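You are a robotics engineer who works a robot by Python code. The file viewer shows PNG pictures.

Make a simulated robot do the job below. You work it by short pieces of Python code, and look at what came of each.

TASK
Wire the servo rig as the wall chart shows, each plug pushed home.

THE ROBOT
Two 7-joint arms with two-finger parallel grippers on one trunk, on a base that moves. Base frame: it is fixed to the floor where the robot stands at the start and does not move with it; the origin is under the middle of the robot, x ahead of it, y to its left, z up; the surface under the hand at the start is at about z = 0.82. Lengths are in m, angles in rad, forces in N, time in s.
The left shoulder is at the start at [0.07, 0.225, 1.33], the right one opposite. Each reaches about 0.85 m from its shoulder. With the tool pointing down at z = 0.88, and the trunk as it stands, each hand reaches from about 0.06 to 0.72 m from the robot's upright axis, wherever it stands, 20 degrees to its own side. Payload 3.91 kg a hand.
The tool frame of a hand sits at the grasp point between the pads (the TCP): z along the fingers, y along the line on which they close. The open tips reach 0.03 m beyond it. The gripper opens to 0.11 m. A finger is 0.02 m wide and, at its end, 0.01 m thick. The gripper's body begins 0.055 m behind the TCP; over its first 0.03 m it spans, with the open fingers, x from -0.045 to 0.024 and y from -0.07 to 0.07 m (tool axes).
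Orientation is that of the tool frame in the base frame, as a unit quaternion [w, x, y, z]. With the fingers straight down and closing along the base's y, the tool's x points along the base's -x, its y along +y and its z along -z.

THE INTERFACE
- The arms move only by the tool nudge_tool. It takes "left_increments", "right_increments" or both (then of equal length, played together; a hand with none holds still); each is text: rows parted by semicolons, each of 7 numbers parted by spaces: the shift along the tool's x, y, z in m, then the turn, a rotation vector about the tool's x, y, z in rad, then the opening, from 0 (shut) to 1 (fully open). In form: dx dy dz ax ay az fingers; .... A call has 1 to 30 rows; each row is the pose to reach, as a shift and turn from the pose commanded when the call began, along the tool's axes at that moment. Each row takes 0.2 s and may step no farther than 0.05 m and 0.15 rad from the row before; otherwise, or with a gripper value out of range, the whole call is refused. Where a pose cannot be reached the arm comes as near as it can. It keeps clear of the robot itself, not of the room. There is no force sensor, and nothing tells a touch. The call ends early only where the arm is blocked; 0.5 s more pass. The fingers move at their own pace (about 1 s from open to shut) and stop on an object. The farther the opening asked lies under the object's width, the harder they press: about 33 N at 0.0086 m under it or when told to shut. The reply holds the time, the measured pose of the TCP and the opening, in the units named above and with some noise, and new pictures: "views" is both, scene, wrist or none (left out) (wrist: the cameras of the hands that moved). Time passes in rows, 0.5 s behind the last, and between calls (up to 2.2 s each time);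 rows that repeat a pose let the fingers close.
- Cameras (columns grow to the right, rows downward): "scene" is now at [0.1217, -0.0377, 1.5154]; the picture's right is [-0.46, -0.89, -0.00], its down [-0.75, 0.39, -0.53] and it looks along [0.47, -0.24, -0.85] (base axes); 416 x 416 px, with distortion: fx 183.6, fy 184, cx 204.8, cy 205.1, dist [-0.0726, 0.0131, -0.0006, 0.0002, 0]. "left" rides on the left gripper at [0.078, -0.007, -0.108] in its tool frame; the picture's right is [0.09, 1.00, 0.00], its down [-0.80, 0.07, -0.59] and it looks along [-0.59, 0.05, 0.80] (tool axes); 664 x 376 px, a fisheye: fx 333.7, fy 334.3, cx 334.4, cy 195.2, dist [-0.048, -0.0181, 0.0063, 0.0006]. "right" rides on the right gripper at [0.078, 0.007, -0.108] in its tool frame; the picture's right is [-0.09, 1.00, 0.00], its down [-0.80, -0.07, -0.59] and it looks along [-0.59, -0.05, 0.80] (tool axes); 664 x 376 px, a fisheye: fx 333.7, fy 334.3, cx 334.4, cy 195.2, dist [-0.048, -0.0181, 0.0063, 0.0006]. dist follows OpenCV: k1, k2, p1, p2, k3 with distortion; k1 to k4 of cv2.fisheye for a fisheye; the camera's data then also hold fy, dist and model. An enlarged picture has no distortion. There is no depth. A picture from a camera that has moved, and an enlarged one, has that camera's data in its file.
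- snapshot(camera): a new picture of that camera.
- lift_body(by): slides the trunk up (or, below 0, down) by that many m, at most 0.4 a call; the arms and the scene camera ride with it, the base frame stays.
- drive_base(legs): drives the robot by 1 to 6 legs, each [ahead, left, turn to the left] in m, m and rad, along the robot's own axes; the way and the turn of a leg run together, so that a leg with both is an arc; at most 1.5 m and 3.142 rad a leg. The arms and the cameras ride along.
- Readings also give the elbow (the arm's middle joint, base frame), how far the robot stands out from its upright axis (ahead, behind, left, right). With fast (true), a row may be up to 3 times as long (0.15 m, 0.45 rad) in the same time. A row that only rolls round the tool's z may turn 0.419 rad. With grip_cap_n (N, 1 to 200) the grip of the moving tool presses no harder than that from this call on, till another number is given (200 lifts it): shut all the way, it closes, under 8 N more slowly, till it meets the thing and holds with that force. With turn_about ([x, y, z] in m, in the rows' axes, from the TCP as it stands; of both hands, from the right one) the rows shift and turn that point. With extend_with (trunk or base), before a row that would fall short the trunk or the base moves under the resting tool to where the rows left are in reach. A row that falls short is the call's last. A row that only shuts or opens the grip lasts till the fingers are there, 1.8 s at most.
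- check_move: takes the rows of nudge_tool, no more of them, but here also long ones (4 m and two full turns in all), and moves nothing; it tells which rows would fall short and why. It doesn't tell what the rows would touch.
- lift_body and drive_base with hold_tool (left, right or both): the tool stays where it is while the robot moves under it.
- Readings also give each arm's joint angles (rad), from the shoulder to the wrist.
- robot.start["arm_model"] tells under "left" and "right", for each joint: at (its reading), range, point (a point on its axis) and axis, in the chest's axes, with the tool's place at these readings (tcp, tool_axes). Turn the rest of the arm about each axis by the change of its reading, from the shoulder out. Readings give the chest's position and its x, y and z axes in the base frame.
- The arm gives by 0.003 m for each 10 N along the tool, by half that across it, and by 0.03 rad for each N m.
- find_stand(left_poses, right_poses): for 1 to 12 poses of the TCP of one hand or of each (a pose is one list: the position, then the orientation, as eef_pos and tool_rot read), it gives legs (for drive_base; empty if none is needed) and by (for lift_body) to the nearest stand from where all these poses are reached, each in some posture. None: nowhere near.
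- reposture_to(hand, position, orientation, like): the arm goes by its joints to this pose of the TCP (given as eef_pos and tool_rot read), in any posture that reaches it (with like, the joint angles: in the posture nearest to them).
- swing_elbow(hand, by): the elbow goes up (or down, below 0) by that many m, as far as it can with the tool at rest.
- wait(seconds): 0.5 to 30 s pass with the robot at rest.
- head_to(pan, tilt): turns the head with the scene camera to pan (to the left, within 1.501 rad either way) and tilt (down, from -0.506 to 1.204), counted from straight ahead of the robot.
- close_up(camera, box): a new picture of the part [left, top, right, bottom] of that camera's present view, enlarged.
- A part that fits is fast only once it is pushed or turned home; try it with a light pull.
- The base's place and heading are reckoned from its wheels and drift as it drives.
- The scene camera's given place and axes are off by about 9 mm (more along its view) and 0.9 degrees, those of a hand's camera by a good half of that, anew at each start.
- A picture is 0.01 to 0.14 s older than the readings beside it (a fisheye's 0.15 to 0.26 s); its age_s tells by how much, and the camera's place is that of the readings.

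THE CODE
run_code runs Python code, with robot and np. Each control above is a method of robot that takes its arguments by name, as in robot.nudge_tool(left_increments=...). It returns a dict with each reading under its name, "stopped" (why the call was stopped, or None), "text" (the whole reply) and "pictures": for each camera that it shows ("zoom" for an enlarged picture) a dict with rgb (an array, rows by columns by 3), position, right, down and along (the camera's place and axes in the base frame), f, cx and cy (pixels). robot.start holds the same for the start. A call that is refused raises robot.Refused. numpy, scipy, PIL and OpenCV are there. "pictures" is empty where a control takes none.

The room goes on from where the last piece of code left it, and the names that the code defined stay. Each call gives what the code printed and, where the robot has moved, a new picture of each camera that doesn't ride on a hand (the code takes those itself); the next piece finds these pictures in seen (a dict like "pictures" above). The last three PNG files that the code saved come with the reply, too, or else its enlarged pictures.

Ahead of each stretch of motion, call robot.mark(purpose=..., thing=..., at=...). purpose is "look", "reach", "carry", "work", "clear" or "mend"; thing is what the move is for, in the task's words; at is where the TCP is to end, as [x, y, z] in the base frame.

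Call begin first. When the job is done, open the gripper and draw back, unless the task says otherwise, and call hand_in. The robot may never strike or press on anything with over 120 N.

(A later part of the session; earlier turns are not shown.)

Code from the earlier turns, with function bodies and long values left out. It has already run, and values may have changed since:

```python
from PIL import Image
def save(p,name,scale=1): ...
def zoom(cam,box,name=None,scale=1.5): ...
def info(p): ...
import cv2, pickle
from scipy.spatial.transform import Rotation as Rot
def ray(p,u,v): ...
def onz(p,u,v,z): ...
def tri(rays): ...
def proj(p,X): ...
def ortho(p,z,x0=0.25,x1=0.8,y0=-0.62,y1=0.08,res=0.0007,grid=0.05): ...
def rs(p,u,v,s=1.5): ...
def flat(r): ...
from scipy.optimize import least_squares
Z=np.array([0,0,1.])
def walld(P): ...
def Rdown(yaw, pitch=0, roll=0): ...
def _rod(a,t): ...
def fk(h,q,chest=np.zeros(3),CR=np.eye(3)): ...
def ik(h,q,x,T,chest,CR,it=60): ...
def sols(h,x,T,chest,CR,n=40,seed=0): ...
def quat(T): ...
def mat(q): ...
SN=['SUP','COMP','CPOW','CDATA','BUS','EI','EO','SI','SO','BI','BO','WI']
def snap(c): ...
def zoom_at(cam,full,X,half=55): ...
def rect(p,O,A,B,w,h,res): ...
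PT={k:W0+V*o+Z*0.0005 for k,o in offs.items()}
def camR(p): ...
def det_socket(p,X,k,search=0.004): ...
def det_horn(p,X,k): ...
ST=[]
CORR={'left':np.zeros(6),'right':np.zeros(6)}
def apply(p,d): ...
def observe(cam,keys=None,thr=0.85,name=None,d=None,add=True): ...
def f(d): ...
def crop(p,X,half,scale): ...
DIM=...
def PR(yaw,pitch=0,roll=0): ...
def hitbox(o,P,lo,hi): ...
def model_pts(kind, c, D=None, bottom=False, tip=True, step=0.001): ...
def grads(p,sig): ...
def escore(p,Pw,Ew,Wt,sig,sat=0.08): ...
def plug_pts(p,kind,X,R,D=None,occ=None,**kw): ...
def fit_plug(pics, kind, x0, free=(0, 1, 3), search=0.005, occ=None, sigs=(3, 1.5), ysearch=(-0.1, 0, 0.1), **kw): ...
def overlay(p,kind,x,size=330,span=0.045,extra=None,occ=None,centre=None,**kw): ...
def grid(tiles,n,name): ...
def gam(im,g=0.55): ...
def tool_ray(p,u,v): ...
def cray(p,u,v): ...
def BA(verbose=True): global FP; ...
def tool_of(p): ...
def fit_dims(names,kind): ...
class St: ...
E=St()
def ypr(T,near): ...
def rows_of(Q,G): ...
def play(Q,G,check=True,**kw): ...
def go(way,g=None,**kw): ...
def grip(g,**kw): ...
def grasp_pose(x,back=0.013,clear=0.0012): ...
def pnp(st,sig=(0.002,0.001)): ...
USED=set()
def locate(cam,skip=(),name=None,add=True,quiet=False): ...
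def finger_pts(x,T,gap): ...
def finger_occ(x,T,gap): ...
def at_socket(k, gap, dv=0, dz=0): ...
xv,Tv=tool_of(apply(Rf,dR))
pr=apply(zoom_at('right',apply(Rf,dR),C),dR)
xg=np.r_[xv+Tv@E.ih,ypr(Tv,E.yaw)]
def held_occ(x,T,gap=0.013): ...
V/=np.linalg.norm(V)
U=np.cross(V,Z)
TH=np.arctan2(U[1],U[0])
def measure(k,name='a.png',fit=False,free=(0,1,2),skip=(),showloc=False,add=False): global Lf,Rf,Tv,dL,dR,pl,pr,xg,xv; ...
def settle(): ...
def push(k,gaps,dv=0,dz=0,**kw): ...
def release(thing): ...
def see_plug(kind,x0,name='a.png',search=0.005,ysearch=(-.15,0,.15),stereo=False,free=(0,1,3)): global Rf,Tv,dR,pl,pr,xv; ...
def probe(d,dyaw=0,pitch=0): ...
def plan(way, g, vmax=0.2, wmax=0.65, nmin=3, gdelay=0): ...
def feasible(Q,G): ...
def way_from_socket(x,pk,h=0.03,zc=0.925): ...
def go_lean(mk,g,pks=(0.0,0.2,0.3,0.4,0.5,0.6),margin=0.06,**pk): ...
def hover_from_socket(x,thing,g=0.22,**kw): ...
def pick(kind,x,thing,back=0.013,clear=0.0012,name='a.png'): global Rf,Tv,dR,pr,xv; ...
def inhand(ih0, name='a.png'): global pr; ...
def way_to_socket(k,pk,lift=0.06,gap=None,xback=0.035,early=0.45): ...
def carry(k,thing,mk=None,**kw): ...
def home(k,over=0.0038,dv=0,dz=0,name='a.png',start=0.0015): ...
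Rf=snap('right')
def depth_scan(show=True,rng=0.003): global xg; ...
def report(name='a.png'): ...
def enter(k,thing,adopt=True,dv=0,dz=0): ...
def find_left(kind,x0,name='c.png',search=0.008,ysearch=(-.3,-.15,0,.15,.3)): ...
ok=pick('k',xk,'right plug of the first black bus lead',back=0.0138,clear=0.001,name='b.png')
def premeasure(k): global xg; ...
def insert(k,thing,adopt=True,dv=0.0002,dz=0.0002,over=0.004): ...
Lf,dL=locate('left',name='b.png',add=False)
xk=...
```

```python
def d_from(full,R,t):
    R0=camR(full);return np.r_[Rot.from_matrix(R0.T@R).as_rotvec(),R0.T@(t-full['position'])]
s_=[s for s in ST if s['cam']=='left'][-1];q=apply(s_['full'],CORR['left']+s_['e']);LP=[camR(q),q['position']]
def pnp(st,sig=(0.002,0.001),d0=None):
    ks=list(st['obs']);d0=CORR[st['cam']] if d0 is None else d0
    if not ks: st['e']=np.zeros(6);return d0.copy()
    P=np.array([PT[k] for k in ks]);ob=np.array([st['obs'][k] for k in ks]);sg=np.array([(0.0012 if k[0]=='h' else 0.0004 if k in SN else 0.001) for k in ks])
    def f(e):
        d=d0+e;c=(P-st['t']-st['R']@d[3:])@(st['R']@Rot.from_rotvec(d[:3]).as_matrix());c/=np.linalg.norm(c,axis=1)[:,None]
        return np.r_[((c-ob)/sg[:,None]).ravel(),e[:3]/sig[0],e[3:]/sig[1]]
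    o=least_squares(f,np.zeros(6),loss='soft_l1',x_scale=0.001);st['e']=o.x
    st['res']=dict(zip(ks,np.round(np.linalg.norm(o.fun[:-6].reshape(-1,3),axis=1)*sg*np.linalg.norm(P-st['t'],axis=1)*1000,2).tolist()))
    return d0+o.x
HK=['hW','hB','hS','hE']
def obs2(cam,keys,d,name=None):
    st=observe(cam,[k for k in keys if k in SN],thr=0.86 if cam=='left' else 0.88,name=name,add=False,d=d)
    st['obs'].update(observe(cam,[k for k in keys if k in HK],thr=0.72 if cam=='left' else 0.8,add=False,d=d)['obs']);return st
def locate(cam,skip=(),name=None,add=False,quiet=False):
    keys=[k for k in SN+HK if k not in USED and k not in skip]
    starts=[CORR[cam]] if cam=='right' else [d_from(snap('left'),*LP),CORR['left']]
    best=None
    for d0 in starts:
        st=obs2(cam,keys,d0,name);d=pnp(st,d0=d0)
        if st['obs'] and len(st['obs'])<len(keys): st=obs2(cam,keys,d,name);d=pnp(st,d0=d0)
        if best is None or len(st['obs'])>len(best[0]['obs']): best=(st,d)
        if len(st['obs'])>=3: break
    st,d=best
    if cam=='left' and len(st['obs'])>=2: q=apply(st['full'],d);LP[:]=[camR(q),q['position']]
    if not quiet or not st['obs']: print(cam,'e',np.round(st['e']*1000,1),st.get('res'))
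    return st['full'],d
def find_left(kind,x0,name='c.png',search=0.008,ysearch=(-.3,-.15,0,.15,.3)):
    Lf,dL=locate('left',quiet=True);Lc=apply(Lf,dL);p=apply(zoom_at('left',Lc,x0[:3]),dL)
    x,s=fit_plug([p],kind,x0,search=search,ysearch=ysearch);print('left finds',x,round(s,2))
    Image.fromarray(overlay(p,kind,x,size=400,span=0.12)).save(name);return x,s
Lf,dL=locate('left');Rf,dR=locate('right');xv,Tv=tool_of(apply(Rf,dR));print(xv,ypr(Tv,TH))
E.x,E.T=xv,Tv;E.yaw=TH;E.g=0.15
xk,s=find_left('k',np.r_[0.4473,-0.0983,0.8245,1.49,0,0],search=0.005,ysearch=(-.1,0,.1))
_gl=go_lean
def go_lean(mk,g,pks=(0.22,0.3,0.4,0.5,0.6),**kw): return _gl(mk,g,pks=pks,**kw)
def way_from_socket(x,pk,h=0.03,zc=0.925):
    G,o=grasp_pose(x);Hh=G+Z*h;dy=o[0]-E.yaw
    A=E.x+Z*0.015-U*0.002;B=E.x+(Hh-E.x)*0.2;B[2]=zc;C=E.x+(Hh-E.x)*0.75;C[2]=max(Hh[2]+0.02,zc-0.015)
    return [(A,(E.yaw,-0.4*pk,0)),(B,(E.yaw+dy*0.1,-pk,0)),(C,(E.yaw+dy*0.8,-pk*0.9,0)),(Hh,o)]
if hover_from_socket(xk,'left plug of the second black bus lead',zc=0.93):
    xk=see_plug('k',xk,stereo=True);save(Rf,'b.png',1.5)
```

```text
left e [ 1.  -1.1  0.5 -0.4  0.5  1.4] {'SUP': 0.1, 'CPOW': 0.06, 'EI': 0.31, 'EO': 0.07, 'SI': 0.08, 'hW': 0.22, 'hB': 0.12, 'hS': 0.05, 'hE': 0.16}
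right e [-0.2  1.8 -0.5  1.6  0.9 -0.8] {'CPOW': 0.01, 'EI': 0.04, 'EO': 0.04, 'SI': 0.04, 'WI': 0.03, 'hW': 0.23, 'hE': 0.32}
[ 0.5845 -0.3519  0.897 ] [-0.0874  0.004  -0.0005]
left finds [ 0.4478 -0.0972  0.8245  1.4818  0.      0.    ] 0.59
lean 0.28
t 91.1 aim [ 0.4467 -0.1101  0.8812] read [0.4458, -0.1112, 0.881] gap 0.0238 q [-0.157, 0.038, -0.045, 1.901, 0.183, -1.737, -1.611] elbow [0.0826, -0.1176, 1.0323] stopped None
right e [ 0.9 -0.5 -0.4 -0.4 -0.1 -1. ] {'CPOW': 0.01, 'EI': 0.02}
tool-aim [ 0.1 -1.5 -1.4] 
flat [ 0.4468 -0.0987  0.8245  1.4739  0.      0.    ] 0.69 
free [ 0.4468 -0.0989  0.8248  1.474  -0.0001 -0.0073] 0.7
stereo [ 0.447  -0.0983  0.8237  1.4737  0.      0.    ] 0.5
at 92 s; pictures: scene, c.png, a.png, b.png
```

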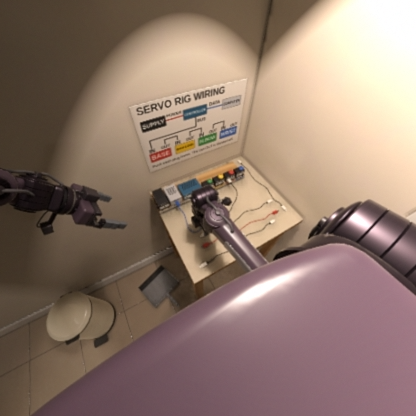

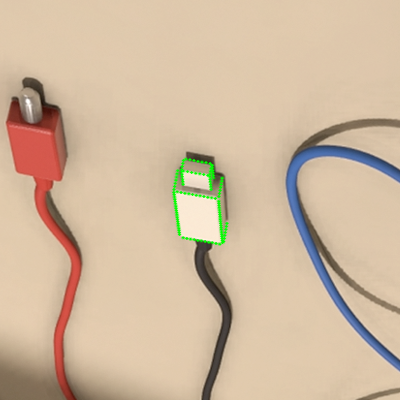

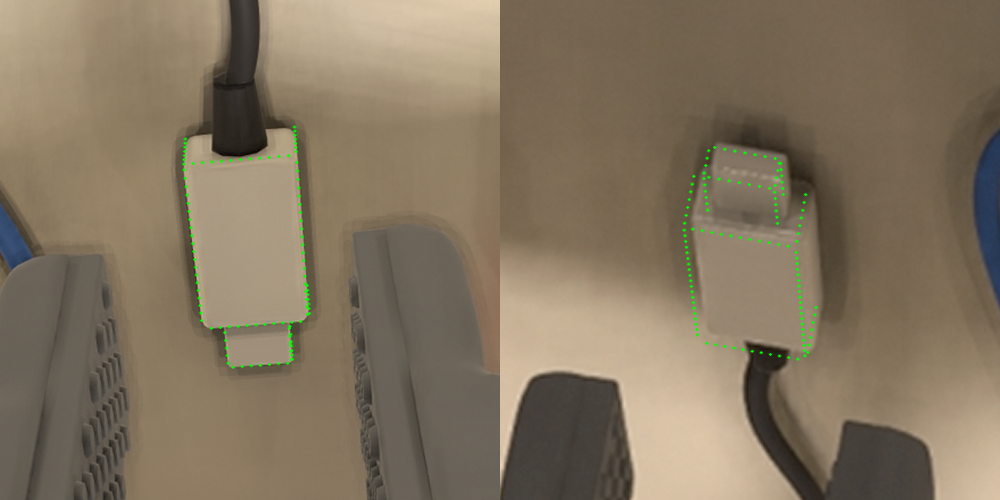

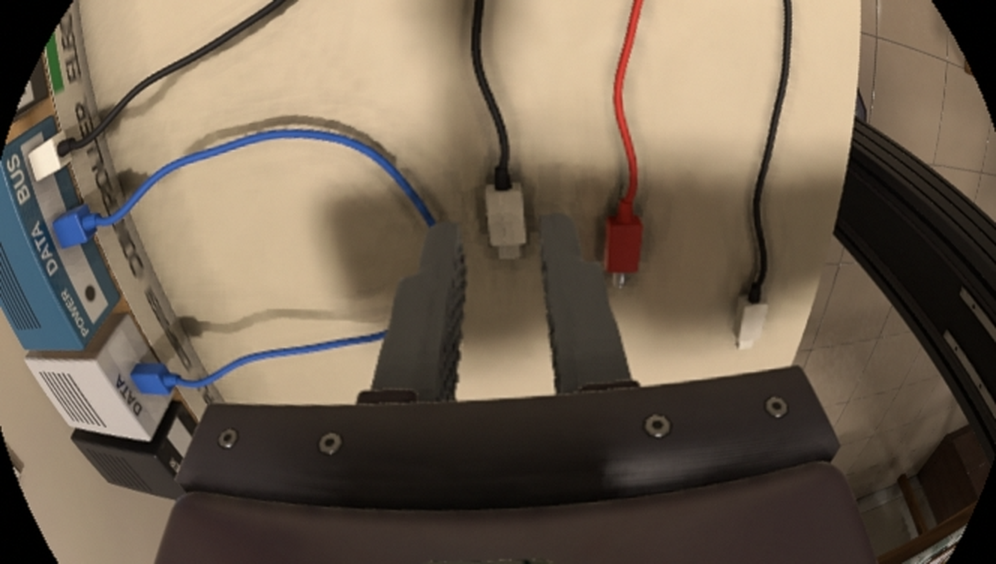

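```python
ok=pick('k',xk,'left plug of the second black bus lead',back=0.0138,clear=0.0012,name='b.png')
if ok and carry('EO','bus plug to ELBOW OUT',lift=0.08,early=0.35):
    premeasure('EO');save(Lf,'c.png',1.5)
```

```text
t 93.4 aim [ 0.4455 -0.1125  0.8512] read [0.4441, -0.112, 0.8512] gap 0.0238 q [-0.162, 0.017, -0.028, 1.826, 0.176, -1.665, -1.618] elbow [0.0823, -0.1098, 1.0308] stopped None
gap 0.0118 None
in hand [-12.97  -0.04  26.6 ] 0.66
lean 0.28
t 98.3 aim [ 0.5872 -0.2597  0.8919] read [0.5838, -0.2598, 0.8927] gap 0.0117 q [0.428, 0.147, 0.12, 1.223, 0.738, -1.691, -0.815] elbow [0.2507, -0.1532, 1.0693] stopped None
right e [-0.   1.5  2.4 -0.   0.3  0. ] {'SUP': 0.02, 'CPOW': 0.02, 'SO': 0.04, 'BO': 0.03, 'WI': 0.01}
left e [-0.1  0.3 -0.2 -0.  -0.1  0.1] {'SUP': 0.06, 'CPOW': 0.26, 'EO': 0.23, 'SI': 0.06, 'hS': 0.08}
tool-aim(UVZ mm) [-1.71 -0.46  0.7 ] ypr-TH [-0.001  -0.0021 -0.0008] | in hand [-12.97  -0.04  26.6 ] pitch 0.0 score 0 | nose-socket [-5.66 -0.5   0.74] face gap 12.66
scan [0.2  0.18 0.17 0.17 0.17 0.16 0.15 0.14 0.14 0.15 0.16 0.18 0.22 0.29 0.37 0.44 0.5  0.53 0.54 0.52 0.49] best 2.3 0.54
EO in hand [-14.32   0.03  28.43] nose-socket [-4.3  -0.43 -1.09]
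at 99 s; pictures: scene, b.png, a.png, c.png
```

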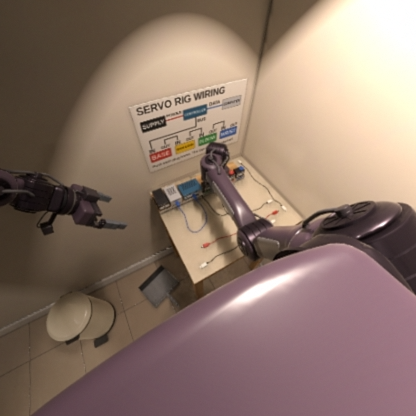

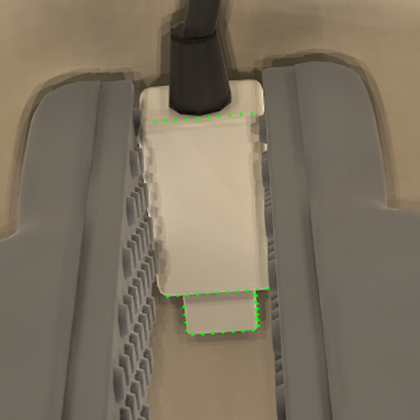

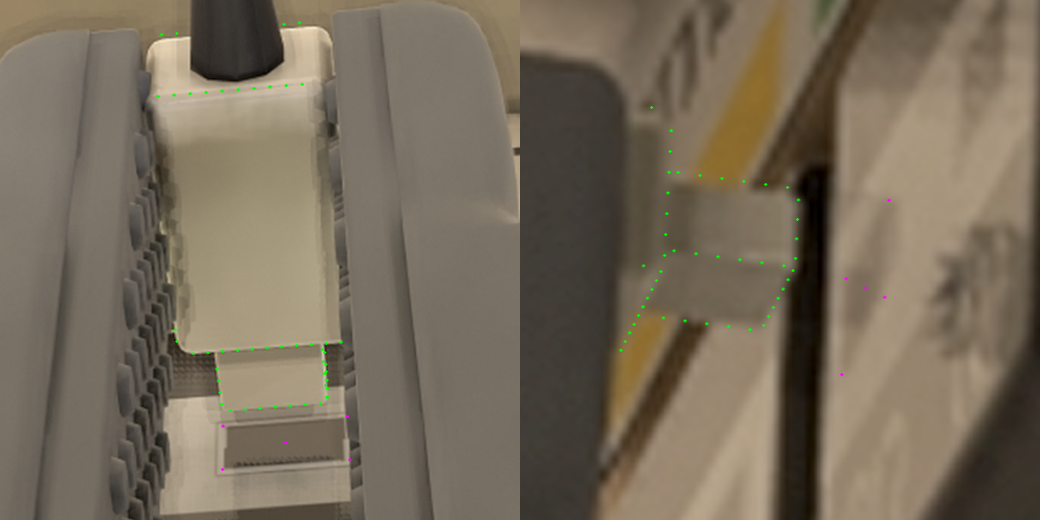

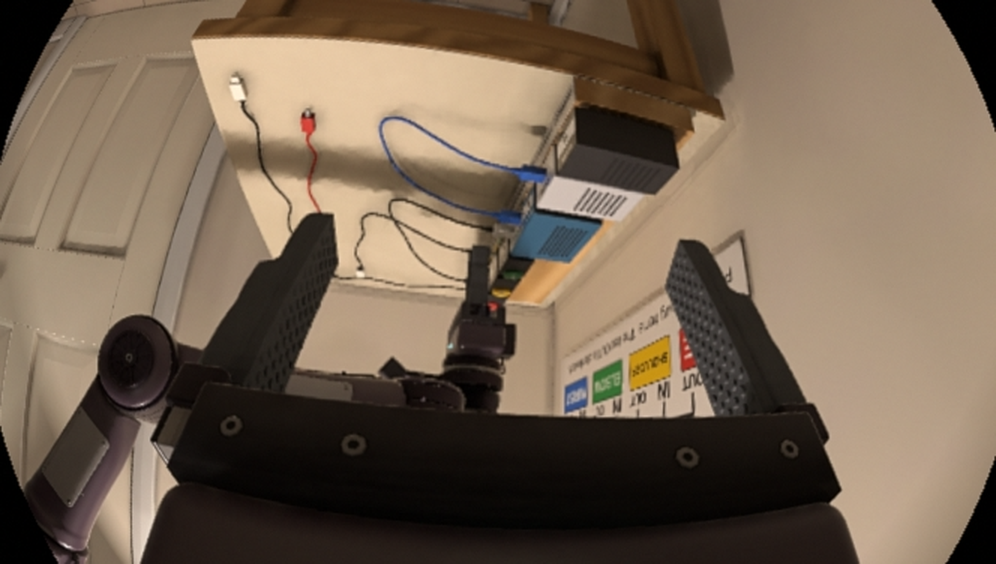

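```python
TPL={}
def grab_text(full,d,ks,name):
    fc=apply(full,d);tl=[]
    for k in ks:
        X=PT[k]+Z*0.0125;p=apply(zoom_at('right',fc,X),d);im,P=rect(p,X,-V,-Z,0.02,0.0105,0.0001)
        TPL['t'+k]=im;PT['t'+k]=X;t=im.copy();cv2.putText(t,k,(2,12),0,0.45,(0,255,0),1);tl.append(t)
    grid(tl,4,name)
grab_text(Rf,dR,['SUP','COMP','CPOW','CDATA','BUS','EI','SI','SO','BI','BO','WI'],'c.png')
print(insert('EO','push the bus plug home in ELBOW OUT'))
```

```text
t 100.1 aim [ 0.5951 -0.2603  0.894 ] read [0.5924, -0.2602, 0.8949] gap 0.0117 q [0.475, 0.147, 0.12, 1.159, 0.723, -1.686, -0.803] elbow [0.2649, -0.1534, 1.0773] stopped None
tool-aim(UVZ mm) [-1.57  0.1  -0.  ] ypr-TH [-0.0028  0.0135  0.0027] | in hand [-14.32   0.03  28.43] pitch 0.0 score 0 | nose-socket [ 3.24  0.32 -0.09] face gap 3.76
t 101.9 aim [ 0.5956 -0.2603  0.8938] read [0.596, -0.2607, 0.8931] gap 0.0117 q [0.48, 0.145, 0.122, 1.152, 0.719, -1.679, -0.799] elbow [0.266, -0.1518, 1.0773] stopped None
tool-aim(UVZ mm) [ 1.7  -0.01  0.06] ypr-TH [-0.0021  0.0085  0.0009] | in hand [-14.32   0.03  28.43] pitch 0.0 score 0 | nose-socket [ 7.16  0.23 -0.12] face gap -0.16
True
at 102 s; pictures: scene, c.png, b.png, a.png
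```

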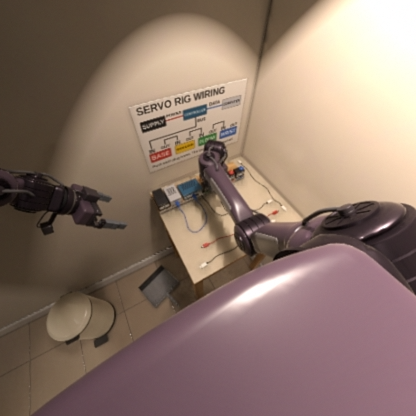

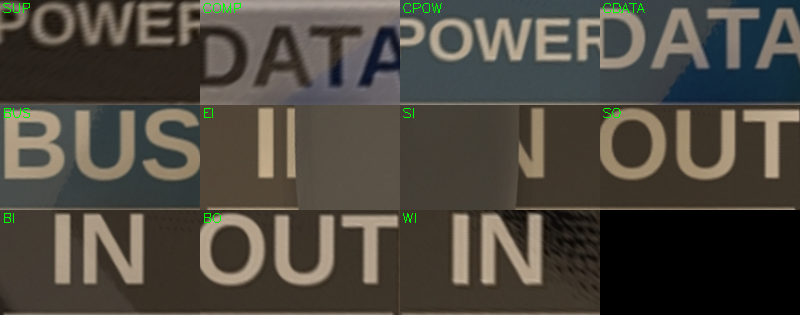

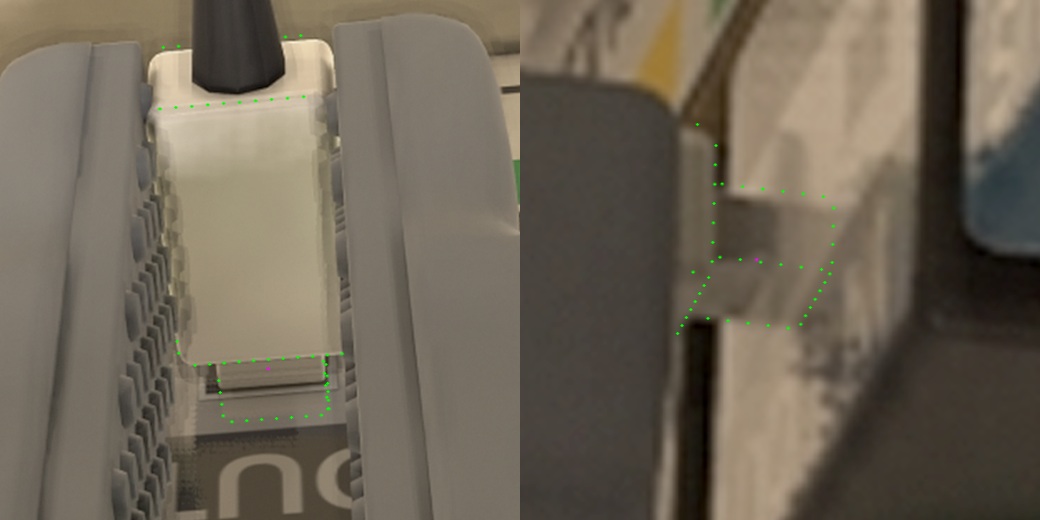

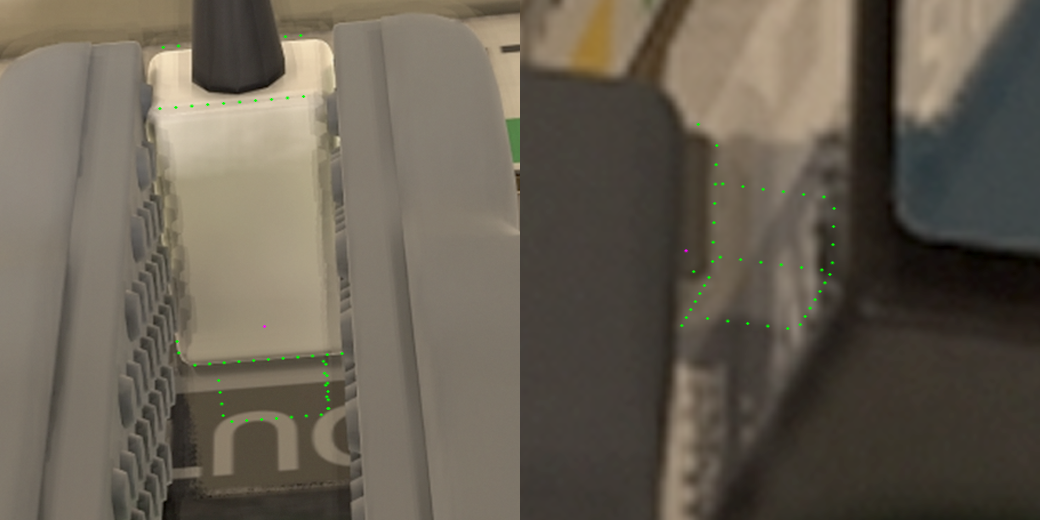

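```python
for a,b in [('tEI','tBI'),('tSI','tBI'),('tEO','tSO')]: TPL[a]=TPL[b];PT[a]=PT[a[1:]]+Z*0.0125
TK=list(TPL)
def det_text(p,X,k):
    res=0.0001;im,P=rect(p,X,-V,-Z,0.028,0.0185,res)
    g=cv2.GaussianBlur(im.astype(np.float32).sum(2),(0,0),2);t=cv2.GaussianBlur(TPL[k].astype(np.float32).sum(2),(0,0),2)
    c=cv2.matchTemplate(g,t,cv2.TM_CCOEFF_NORMED);j,i=np.unravel_index(c.argmax(),c.shape)
    if not(0<j<c.shape[0]-1 and 0<i<c.shape[1]-1): return None,0,im[:160,:260]
    u,v=i+(t.shape[1]-1)/2,j+(t.shape[0]-1)/2
    return P[0,0]-V*u*res-Z*v*res,float(c.max()),im[:160,:260]
_ds=det_socket
def det_socket(p,X,k): return det_text(p,X,k) if k[0]=='t' else _ds(p,X,k)
def obs2(cam,keys,d,name=None):
    st=observe(cam,[k for k in keys if k in SN] or ['hE'],thr=0.86 if cam=='left' else 0.88,name=name,add=False,d=d)
    st['obs'].update(observe(cam,[k for k in keys if k in HK],thr=0.72 if cam=='left' else 0.8,add=False,d=d)['obs'])
    st['obs'].update(observe(cam,TK,thr=0.8,add=False,d=d)['obs']);return st
Rf,dR=locate('right');Lf,dL=locate('left')
xk,s=find_left('k',np.r_[0.412,-0.469,0.8245,TH-np.pi/2,0,0])
if s>0.35:
    release('bus plug in ELBOW OUT')
    if hover_from_socket(xk,'right plug of the second black bus lead'):
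        xk=see_plug('k',xk,stereo=True);save(Rf,'b.png',1.5)
```

```text
right e [-0.8  1.9 -0.5 -0.2  0.5 -0.5] {'SUP': 0.02, 'CPOW': 0.04, 'SO': 0.06, 'BO': 0.03, 'WI': 0.03, 'hS': 0.3, 'tSUP': 0.08, 'tCOMP': 0.05, 'tCPOW': 0.04, 'tCDATA': 0.03, 'tBUS': 0.05, 'tSI': 0.16, 'tSO': 0.05, 'tBI': 0.06, 'tBO': 0.01, 'tWI': 0.03}
left e [ 0.5  0.2  0.2 -0.1  0.2  0.4] {'SUP': 0.04, 'CPOW': 0.16, 'tSUP': 0.57, 'tCOMP': 0.57}
left finds [ 0.4131 -0.4619  0.8245 -1.7031  0.      0.    ] 0.61
gap 0.017 None
lean 0.28
t 108.8 aim [ 0.4148 -0.449   0.8812] read [0.4151, -0.4484, 0.8807] gap 0.0239 q [0.183, 0.271, 0.627, 1.367, 0.794, -1.723, 0.239] elbow [0.1791, -0.2, 1.0502] stopped None
right e [-0.   0.4 -0.1 -0.6  0.1 -1.3] {'BO': 0.04, 'WI': 0.07, 'tWI': 0.2}
tool-aim [ 2.   1.2 -0.1] 
flat [ 0.4127 -0.4662  0.8245 -1.6415  0.      0.    ] 0.63 
free [ 0.4132 -0.464   0.8279 -1.6516  0.0109 -0.0276] 0.69
stereo [ 0.4126 -0.467   0.8232 -1.6366  0.      0.    ] 0.63
at 109 s; pictures: scene, c.png, a.png, b.png
```

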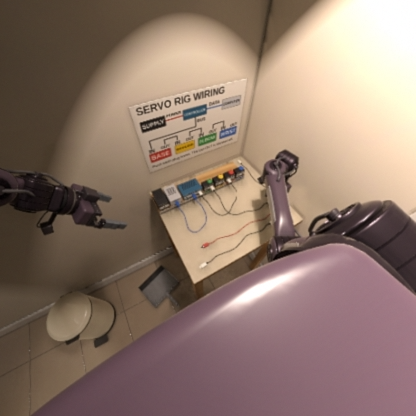

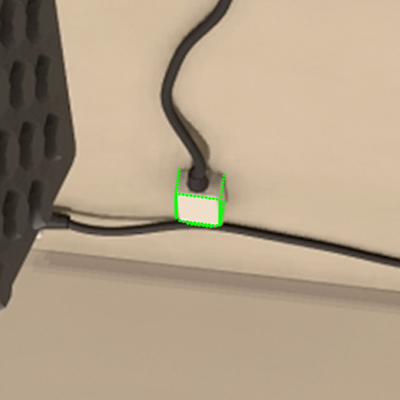

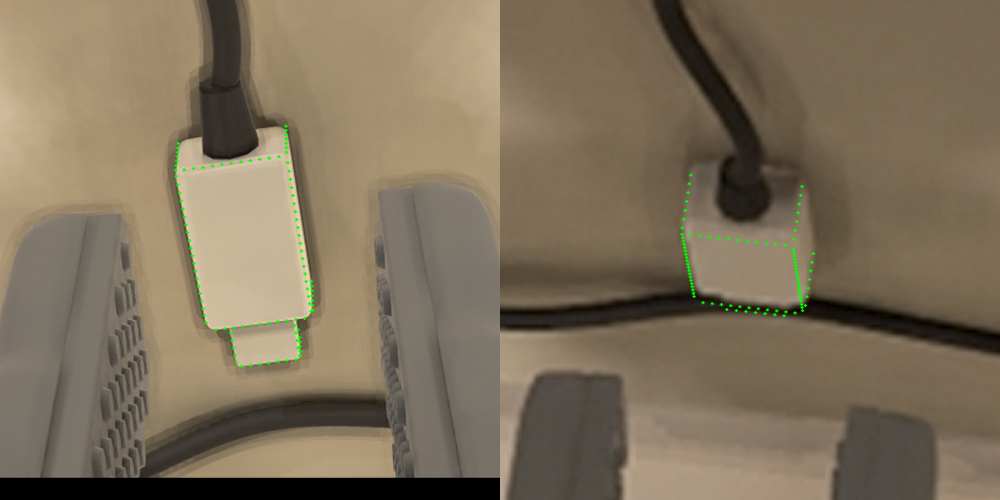

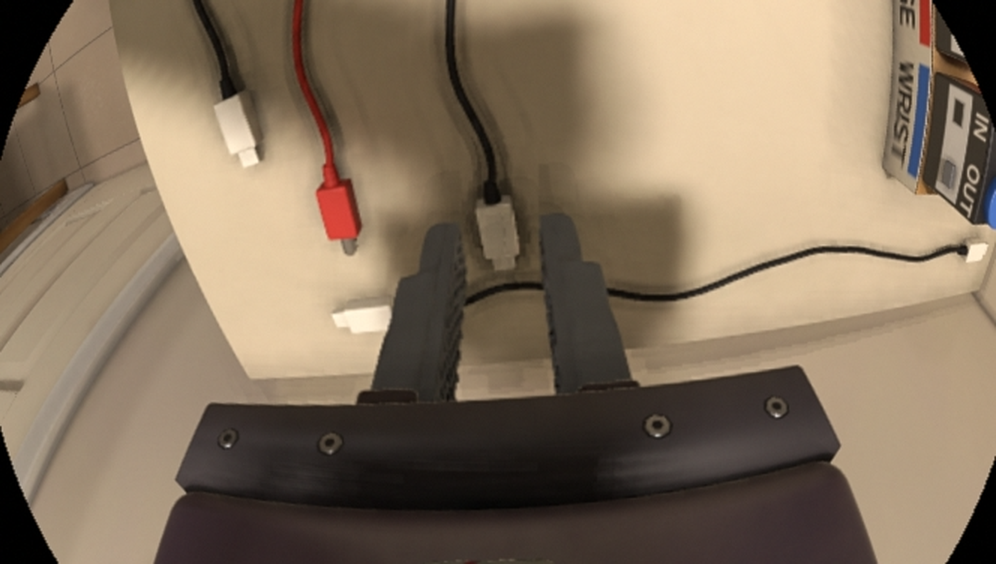

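```python
ZT=0.8193;ZP=ZT+0.0045
c0=np.array([0.508,-0.246,1.002])
for k in TK:
    src={'tEI':'tBI','tSI':'tBI','tEO':'tSO'}.get(k,k);ry=PT[src[1:]]+Z*0.0125-c0;PT[k]=PT[k[1:]]+Z*0.0125+ry*0.0005/(ry@U)
Lf,dL=locate('left')
xk[2]=ZP;xk,s=fit_plug([pr],'k',xk,search=0);print(xk)
ok=pick('k',xk,'right plug of the second black bus lead',back=0.0135,clear=0.0012,name='b.png')
if ok and carry('WI','bus plug to WRIST IN',lift=0.055,early=0.4):
    premeasure('WI');save(Lf,'c.png',1.5)
```

```text
left e [-0.3 -0.2 -0.   0.2 -0.2 -0.2] {'SUP': 0.09, 'CPOW': 0.1, 'EI': 0.01, 'SI': 0.05, 'SO': 0.2, 'WI': 0.17, 'hW': 0.24, 'hB': 0.25, 'hS': 0.25, 'hE': 0.13, 'tSUP': 0.6, 'tBUS': 0.32}
[ 0.4126 -0.4666  0.8238 -1.6383  0.      0.    ]
t 110.4 aim [ 0.4136 -0.4532  0.8505] read [0.4131, -0.4543, 0.8515] gap 0.0239 q [0.223, 0.222, 0.714, 1.29, 0.735, -1.606, 0.166] elbow [0.1894, -0.1844, 1.052] stopped None
gap 0.0115 None
in hand [-12.77   0.11  26.6 ] 0.65
lean 0.28
t 115.3 aim [ 0.5737 -0.4104  0.892 ] read [0.573, -0.4126, 0.8912] gap 0.0115 q [0.534, 0.321, 0.492, 0.979, 0.065, -1.587, -0.55] elbow [0.2696, -0.2107, 1.0928] stopped None
right e [ 0.5  1.5  1.4 -0.4  0.1 -0.4] {'EI': 0.14, 'SI': 0.1, 'SO': 0.06, 'BO': 0.03, 'hE': 0.23, 'tBUS': 0.19, 'tEI': 0.37, 'tSI': 0.39, 'tSO': 0.26, 'tBI': 0.31, 'tBO': 0.37, 'tEO': 0.19}
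left e [-0.1  0.1 -0.1  0.2 -0.2 -0. ] {'SUP': 0.1, 'CPOW': 0.09, 'EI': 0.01, 'SI': 0.02, 'SO': 0.04, 'hS': 0.23, 'hE': 0.15, 'tSUP': 0.61}
tool-aim(UVZ mm) [ 1.03 -2.13 -0.59] ypr-TH [-0.0049 -0.001  -0.0003] | in hand [-12.77   0.11  26.6 ] pitch 0.0 score 0 | nose-socket [-2.95 -2.23 -0.57] face gap 9.95
scan [0.28 0.28 0.28 0.28 0.28 0.3  0.33 0.39 0.46 0.51 0.53 0.53 0.5  0.46 0.4  0.34 0.27 0.22 0.19 0.19 0.19] best 0.1 0.54
WI in hand [-12.86  -0.02  26.68] nose-socket [-2.86 -2.36 -0.65]
at 116 s; pictures: scene, b.png, a.png, c.png
```

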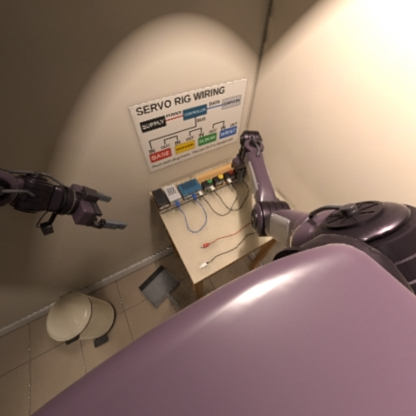

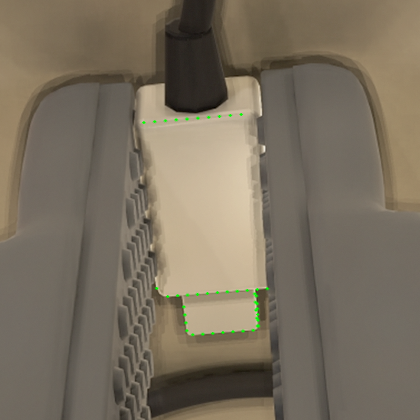

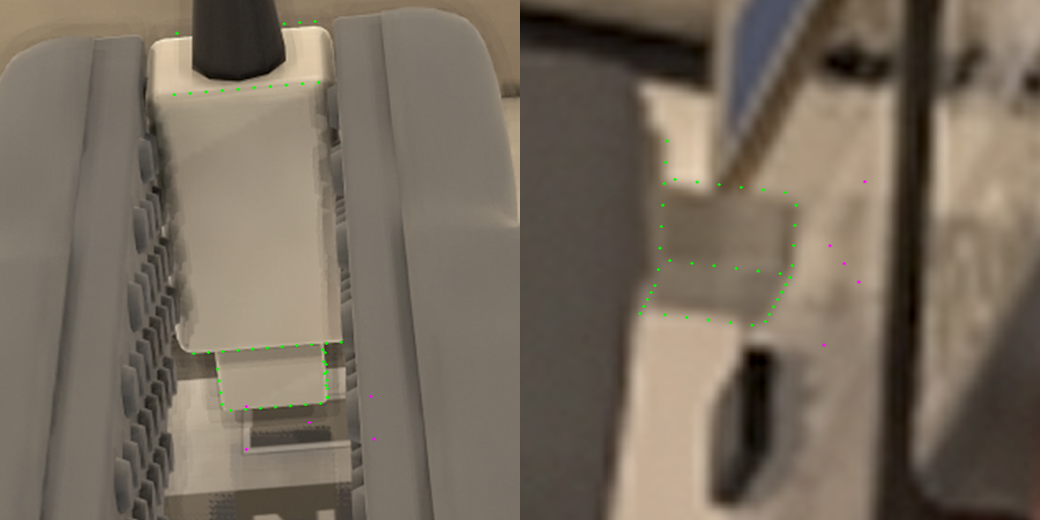

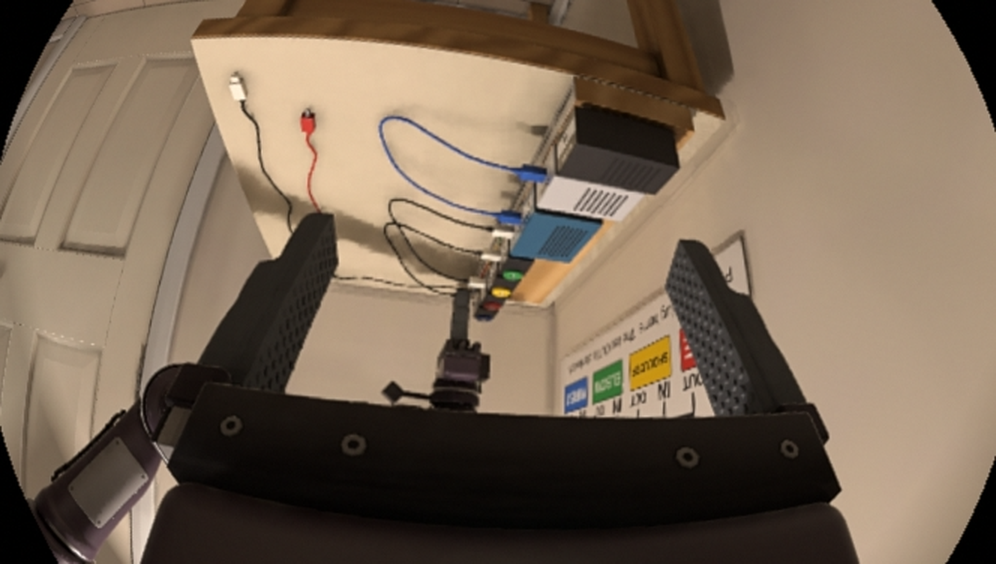

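```python
TRAY={k:[] for k in TK}
for k in TK:
    if k not in('tEI','tSI','tEO'): ry=PT[k[1:]]+Z*0.0125-c0;TRAY[k].append((c0,ry/np.linalg.norm(ry)))
def add_text_rays(cam,d0):
    keys=[k for k in SN+HK if k not in USED];st=obs2(cam,keys,d0);allo=dict(st['obs'])
    st['obs']={k:v for k,v in allo.items() if k[0]!='t'};d=pnp(st,d0=d0);q=apply(st['full'],d)
    for k,v in allo.items():
        if k[0]=='t': TRAY[k].append((q['position'],camR(q)@v))
add_text_rays('right',dR);add_text_rays('left',dL)
def upd_text():
    for k in TK:
        if len(TRAY[k])>=2:
            X,e=tri(TRAY[k]);print(k,np.round(np.array([U,V,Z])@(X-PT[k[1:]])*1000,2),np.round(np.array(e)*1000,2))
upd_text()
```

```text
tSUP [ 0.23  0.54 12.19] [0.02 0.02]
tBUS [ 0.18  0.08 12.34] [0.03 0.03]
tSO [ 0.32 -0.2  12.13] [0.01 0.01]
tBI [ 0.2  -0.17 12.32] [0.04 0.04]
tBO [ 0.21 -0.24 12.27] [0.01 0.01]
at 116 s; pictures: 1293_zoom.png, 1294_zoom.png, 1295_zoom.png
```

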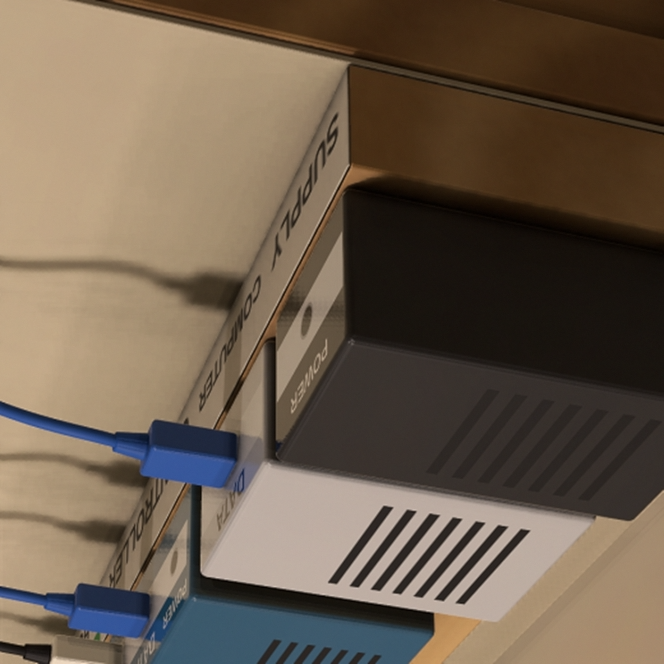

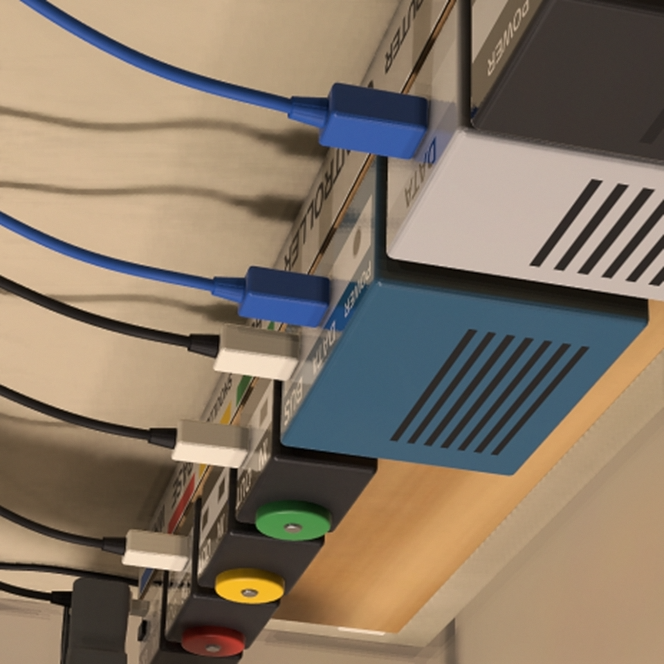

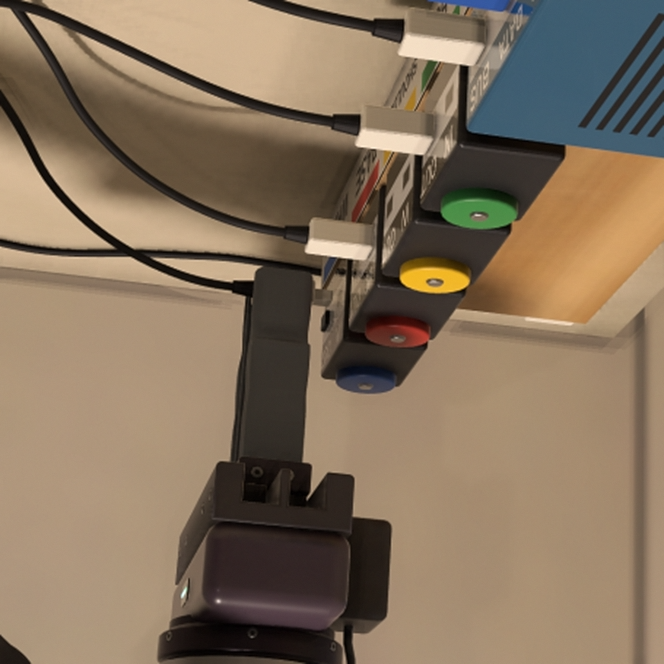

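```python
for k in TK:
    src={'tEI':'tBI','tSI':'tBI','tEO':'tSO'}.get(k,k);ry=PT[src[1:]]+Z*0.0125-c0;PT[k]=PT[k[1:]]+Z*0.0125+ry*0.00022/(ry@U)
premeasure('WI')
print(insert('WI','push the bus plug home in WRIST IN',dv=0.0,dz=0.0001))
```

```text
right e [ 0.   1.   1.3 -0.4  0.1 -0.7] {'EI': 0.06, 'SI': 0.05, 'SO': 0.03, 'BO': 0.0, 'hE': 0.31, 'tBUS': 0.06, 'tEI': 0.1, 'tSI': 0.05, 'tSO': 0.02, 'tBI': 0.04, 'tBO': 0.0, 'tEO': 0.07}
left e [ 0.   0.  -0.  -0.   0.   0.2] {'SUP': 0.04, 'CPOW': 0.13, 'EI': 0.02, 'SI': 0.02, 'SO': 0.03, 'hS': 0.24, 'hE': 0.16, 'tSUP': 0.07, 'tBUS': 0.15}
tool-aim(UVZ mm) [ 0.86 -2.12 -0.39] ypr-TH [-0.0051 -0.0015 -0.0008] | in hand [-12.77   0.11  26.6 ] pitch 0.0 score 0 | nose-socket [-3.1  -2.24 -0.36] face gap 10.1
scan [0.28 0.28 0.27 0.27 0.27 0.28 0.3  0.33 0.39 0.46 0.51 0.53 0.53 0.5  0.45 0.4  0.33 0.26 0.21 0.19 0.18] best 0.4 0.53
WI in hand [-13.04  -0.03  26.92] nose-socket [-2.82 -2.39 -0.68]
t 116.9 aim [ 0.5826 -0.4111  0.8924] read [0.5781, -0.4106, 0.8923] gap 0.0115 q [0.557, 0.326, 0.475, 0.944, 0.063, -1.581, -0.545] elbow [0.2749, -0.2109, 1.1008] stopped None
tool-aim(UVZ mm) [-3.63  0.52  0.32] ypr-TH [ 0.0014  0.005  -0.0006] | in hand [-13.04  -0.03  26.92] pitch 0.0 score 0 | nose-socket [1.43 0.53 0.32] face gap 5.57
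NOT SLIDING
None
at 117 s; pictures: scene, a.png, b.png
```

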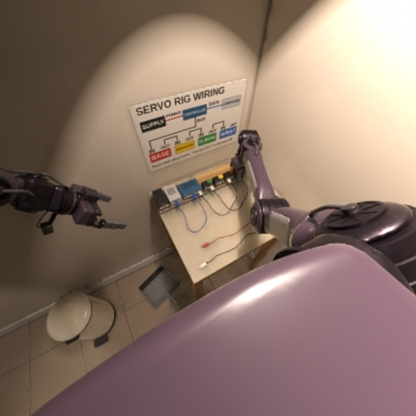

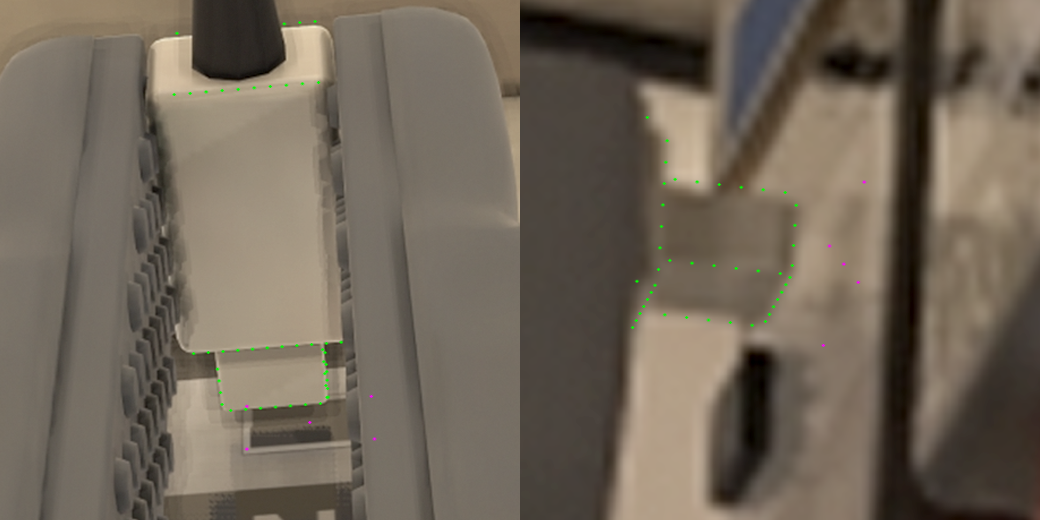

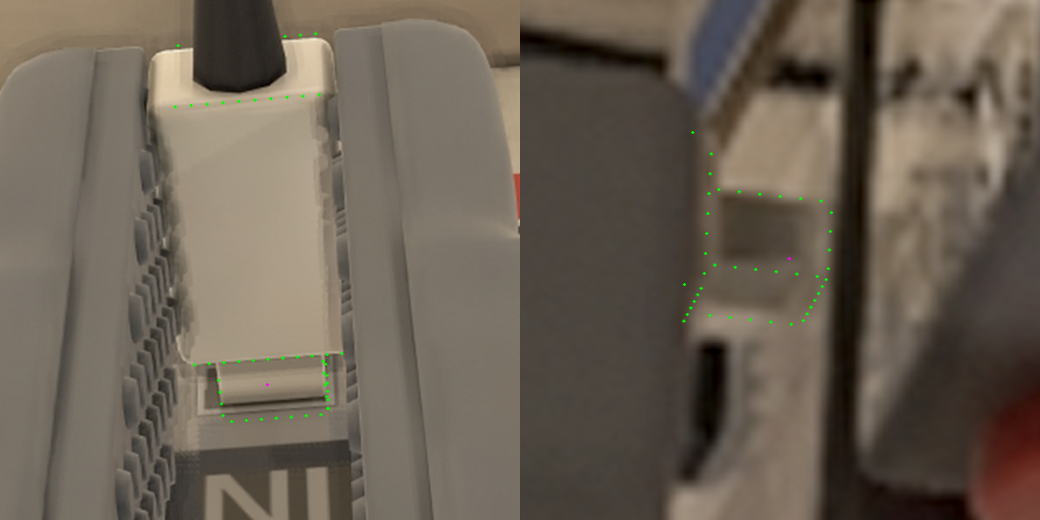

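```python
push('WI',[0.0018,0.0003],dv=-0.0005,dz=-0.0002);settle()
d=measure('WI',skip=['WI'],name='b.png')
if d[0]>0.0022:
    d=home('WI',dv=-0.0004,dz=-0.0001,start=0,over=0.0045)
```

```text
t 118.0 aim [ 0.5841 -0.4117  0.8921] read [0.5792, -0.4114, 0.8916] gap 0.0115 q [0.567, 0.332, 0.469, 0.929, 0.063, -1.578, -0.543] elbow [0.2755, -0.2126, 1.1028] stopped None
tool-aim(UVZ mm) [-3.37  0.78  0.21] ypr-TH [0.0025 0.0073 0.0019] | in hand [-13.04  -0.03  26.92] pitch 0.0 score 0 | nose-socket [ 3.13  0.38 -0.14] face gap 3.87
t 119.9 aim [ 0.5831 -0.4115  0.8922] read [0.5836, -0.4111, 0.8924] gap 0.0115 q [0.569, 0.33, 0.473, 0.93, 0.061, -1.571, -0.545] elbow [0.2772, -0.2132, 1.1032] stopped None
tool-aim(UVZ mm) [1.32 0.51 0.06] ypr-TH [ 0.0052 -0.0041 -0.0005] | in hand [-13.04  -0.03  26.92] pitch 0.0 score 0 | nose-socket [7.13 0.2  0.04] face gap -0.13
at 120 s; pictures: scene, b.png, a.png
```

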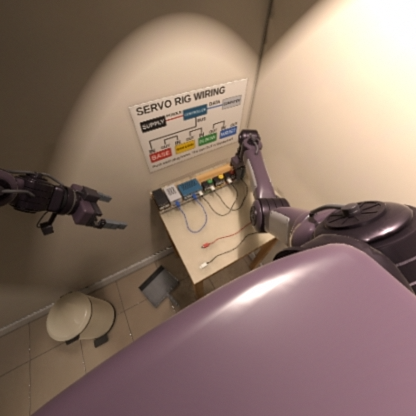

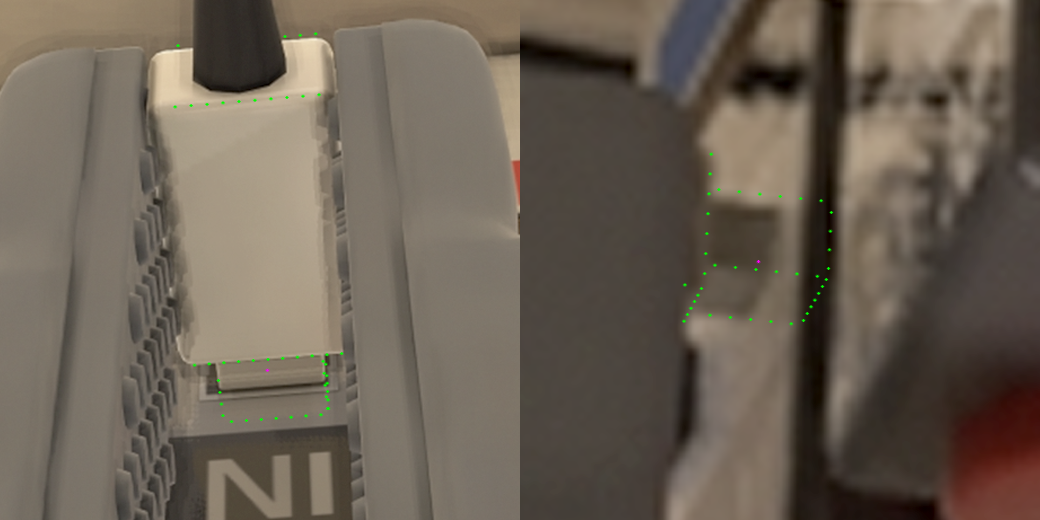

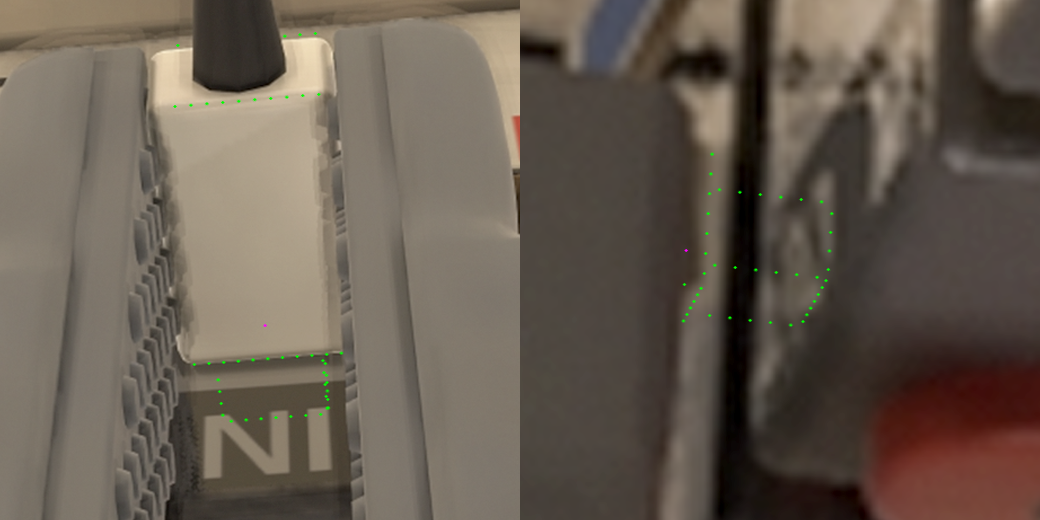

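```python
USED.add('WI')
xr=np.r_[0.3555,-0.447,ZP,TH-np.pi/2,0,0]
release('bus plug in WRIST IN')
if hover_from_socket(xr,'right plug of the red POWER lead'):
    xr=see_plug('r',xr,search=0.007);save(Rf,'b.png',1.5);zoom('scene',[150,150,290,290],'c.png',2)
```

```text
gap 0.0168 None
lean 0.28
t 125.2 aim [ 0.3567 -0.4341  0.8805] read [0.3562, -0.4337, 0.8795] gap 0.0238 q [0.012, 0.173, 0.723, 1.592, 0.723, -1.759, 0.211] elbow [0.1301, -0.1722, 1.0362] stopped None
right e [0. 0. 0. 0. 0. 0.] None
tool-aim [-1.1  0.6 -0.9] 
flat [ 0.3526 -0.4436  0.8238 -1.7105  0.      0.    ] 0.6 
free [ 0.3526 -0.4436  0.824  -1.7104 -0.0263  0.0017] 0.61
at 126 s; pictures: scene, a.png, b.png, c.png
```

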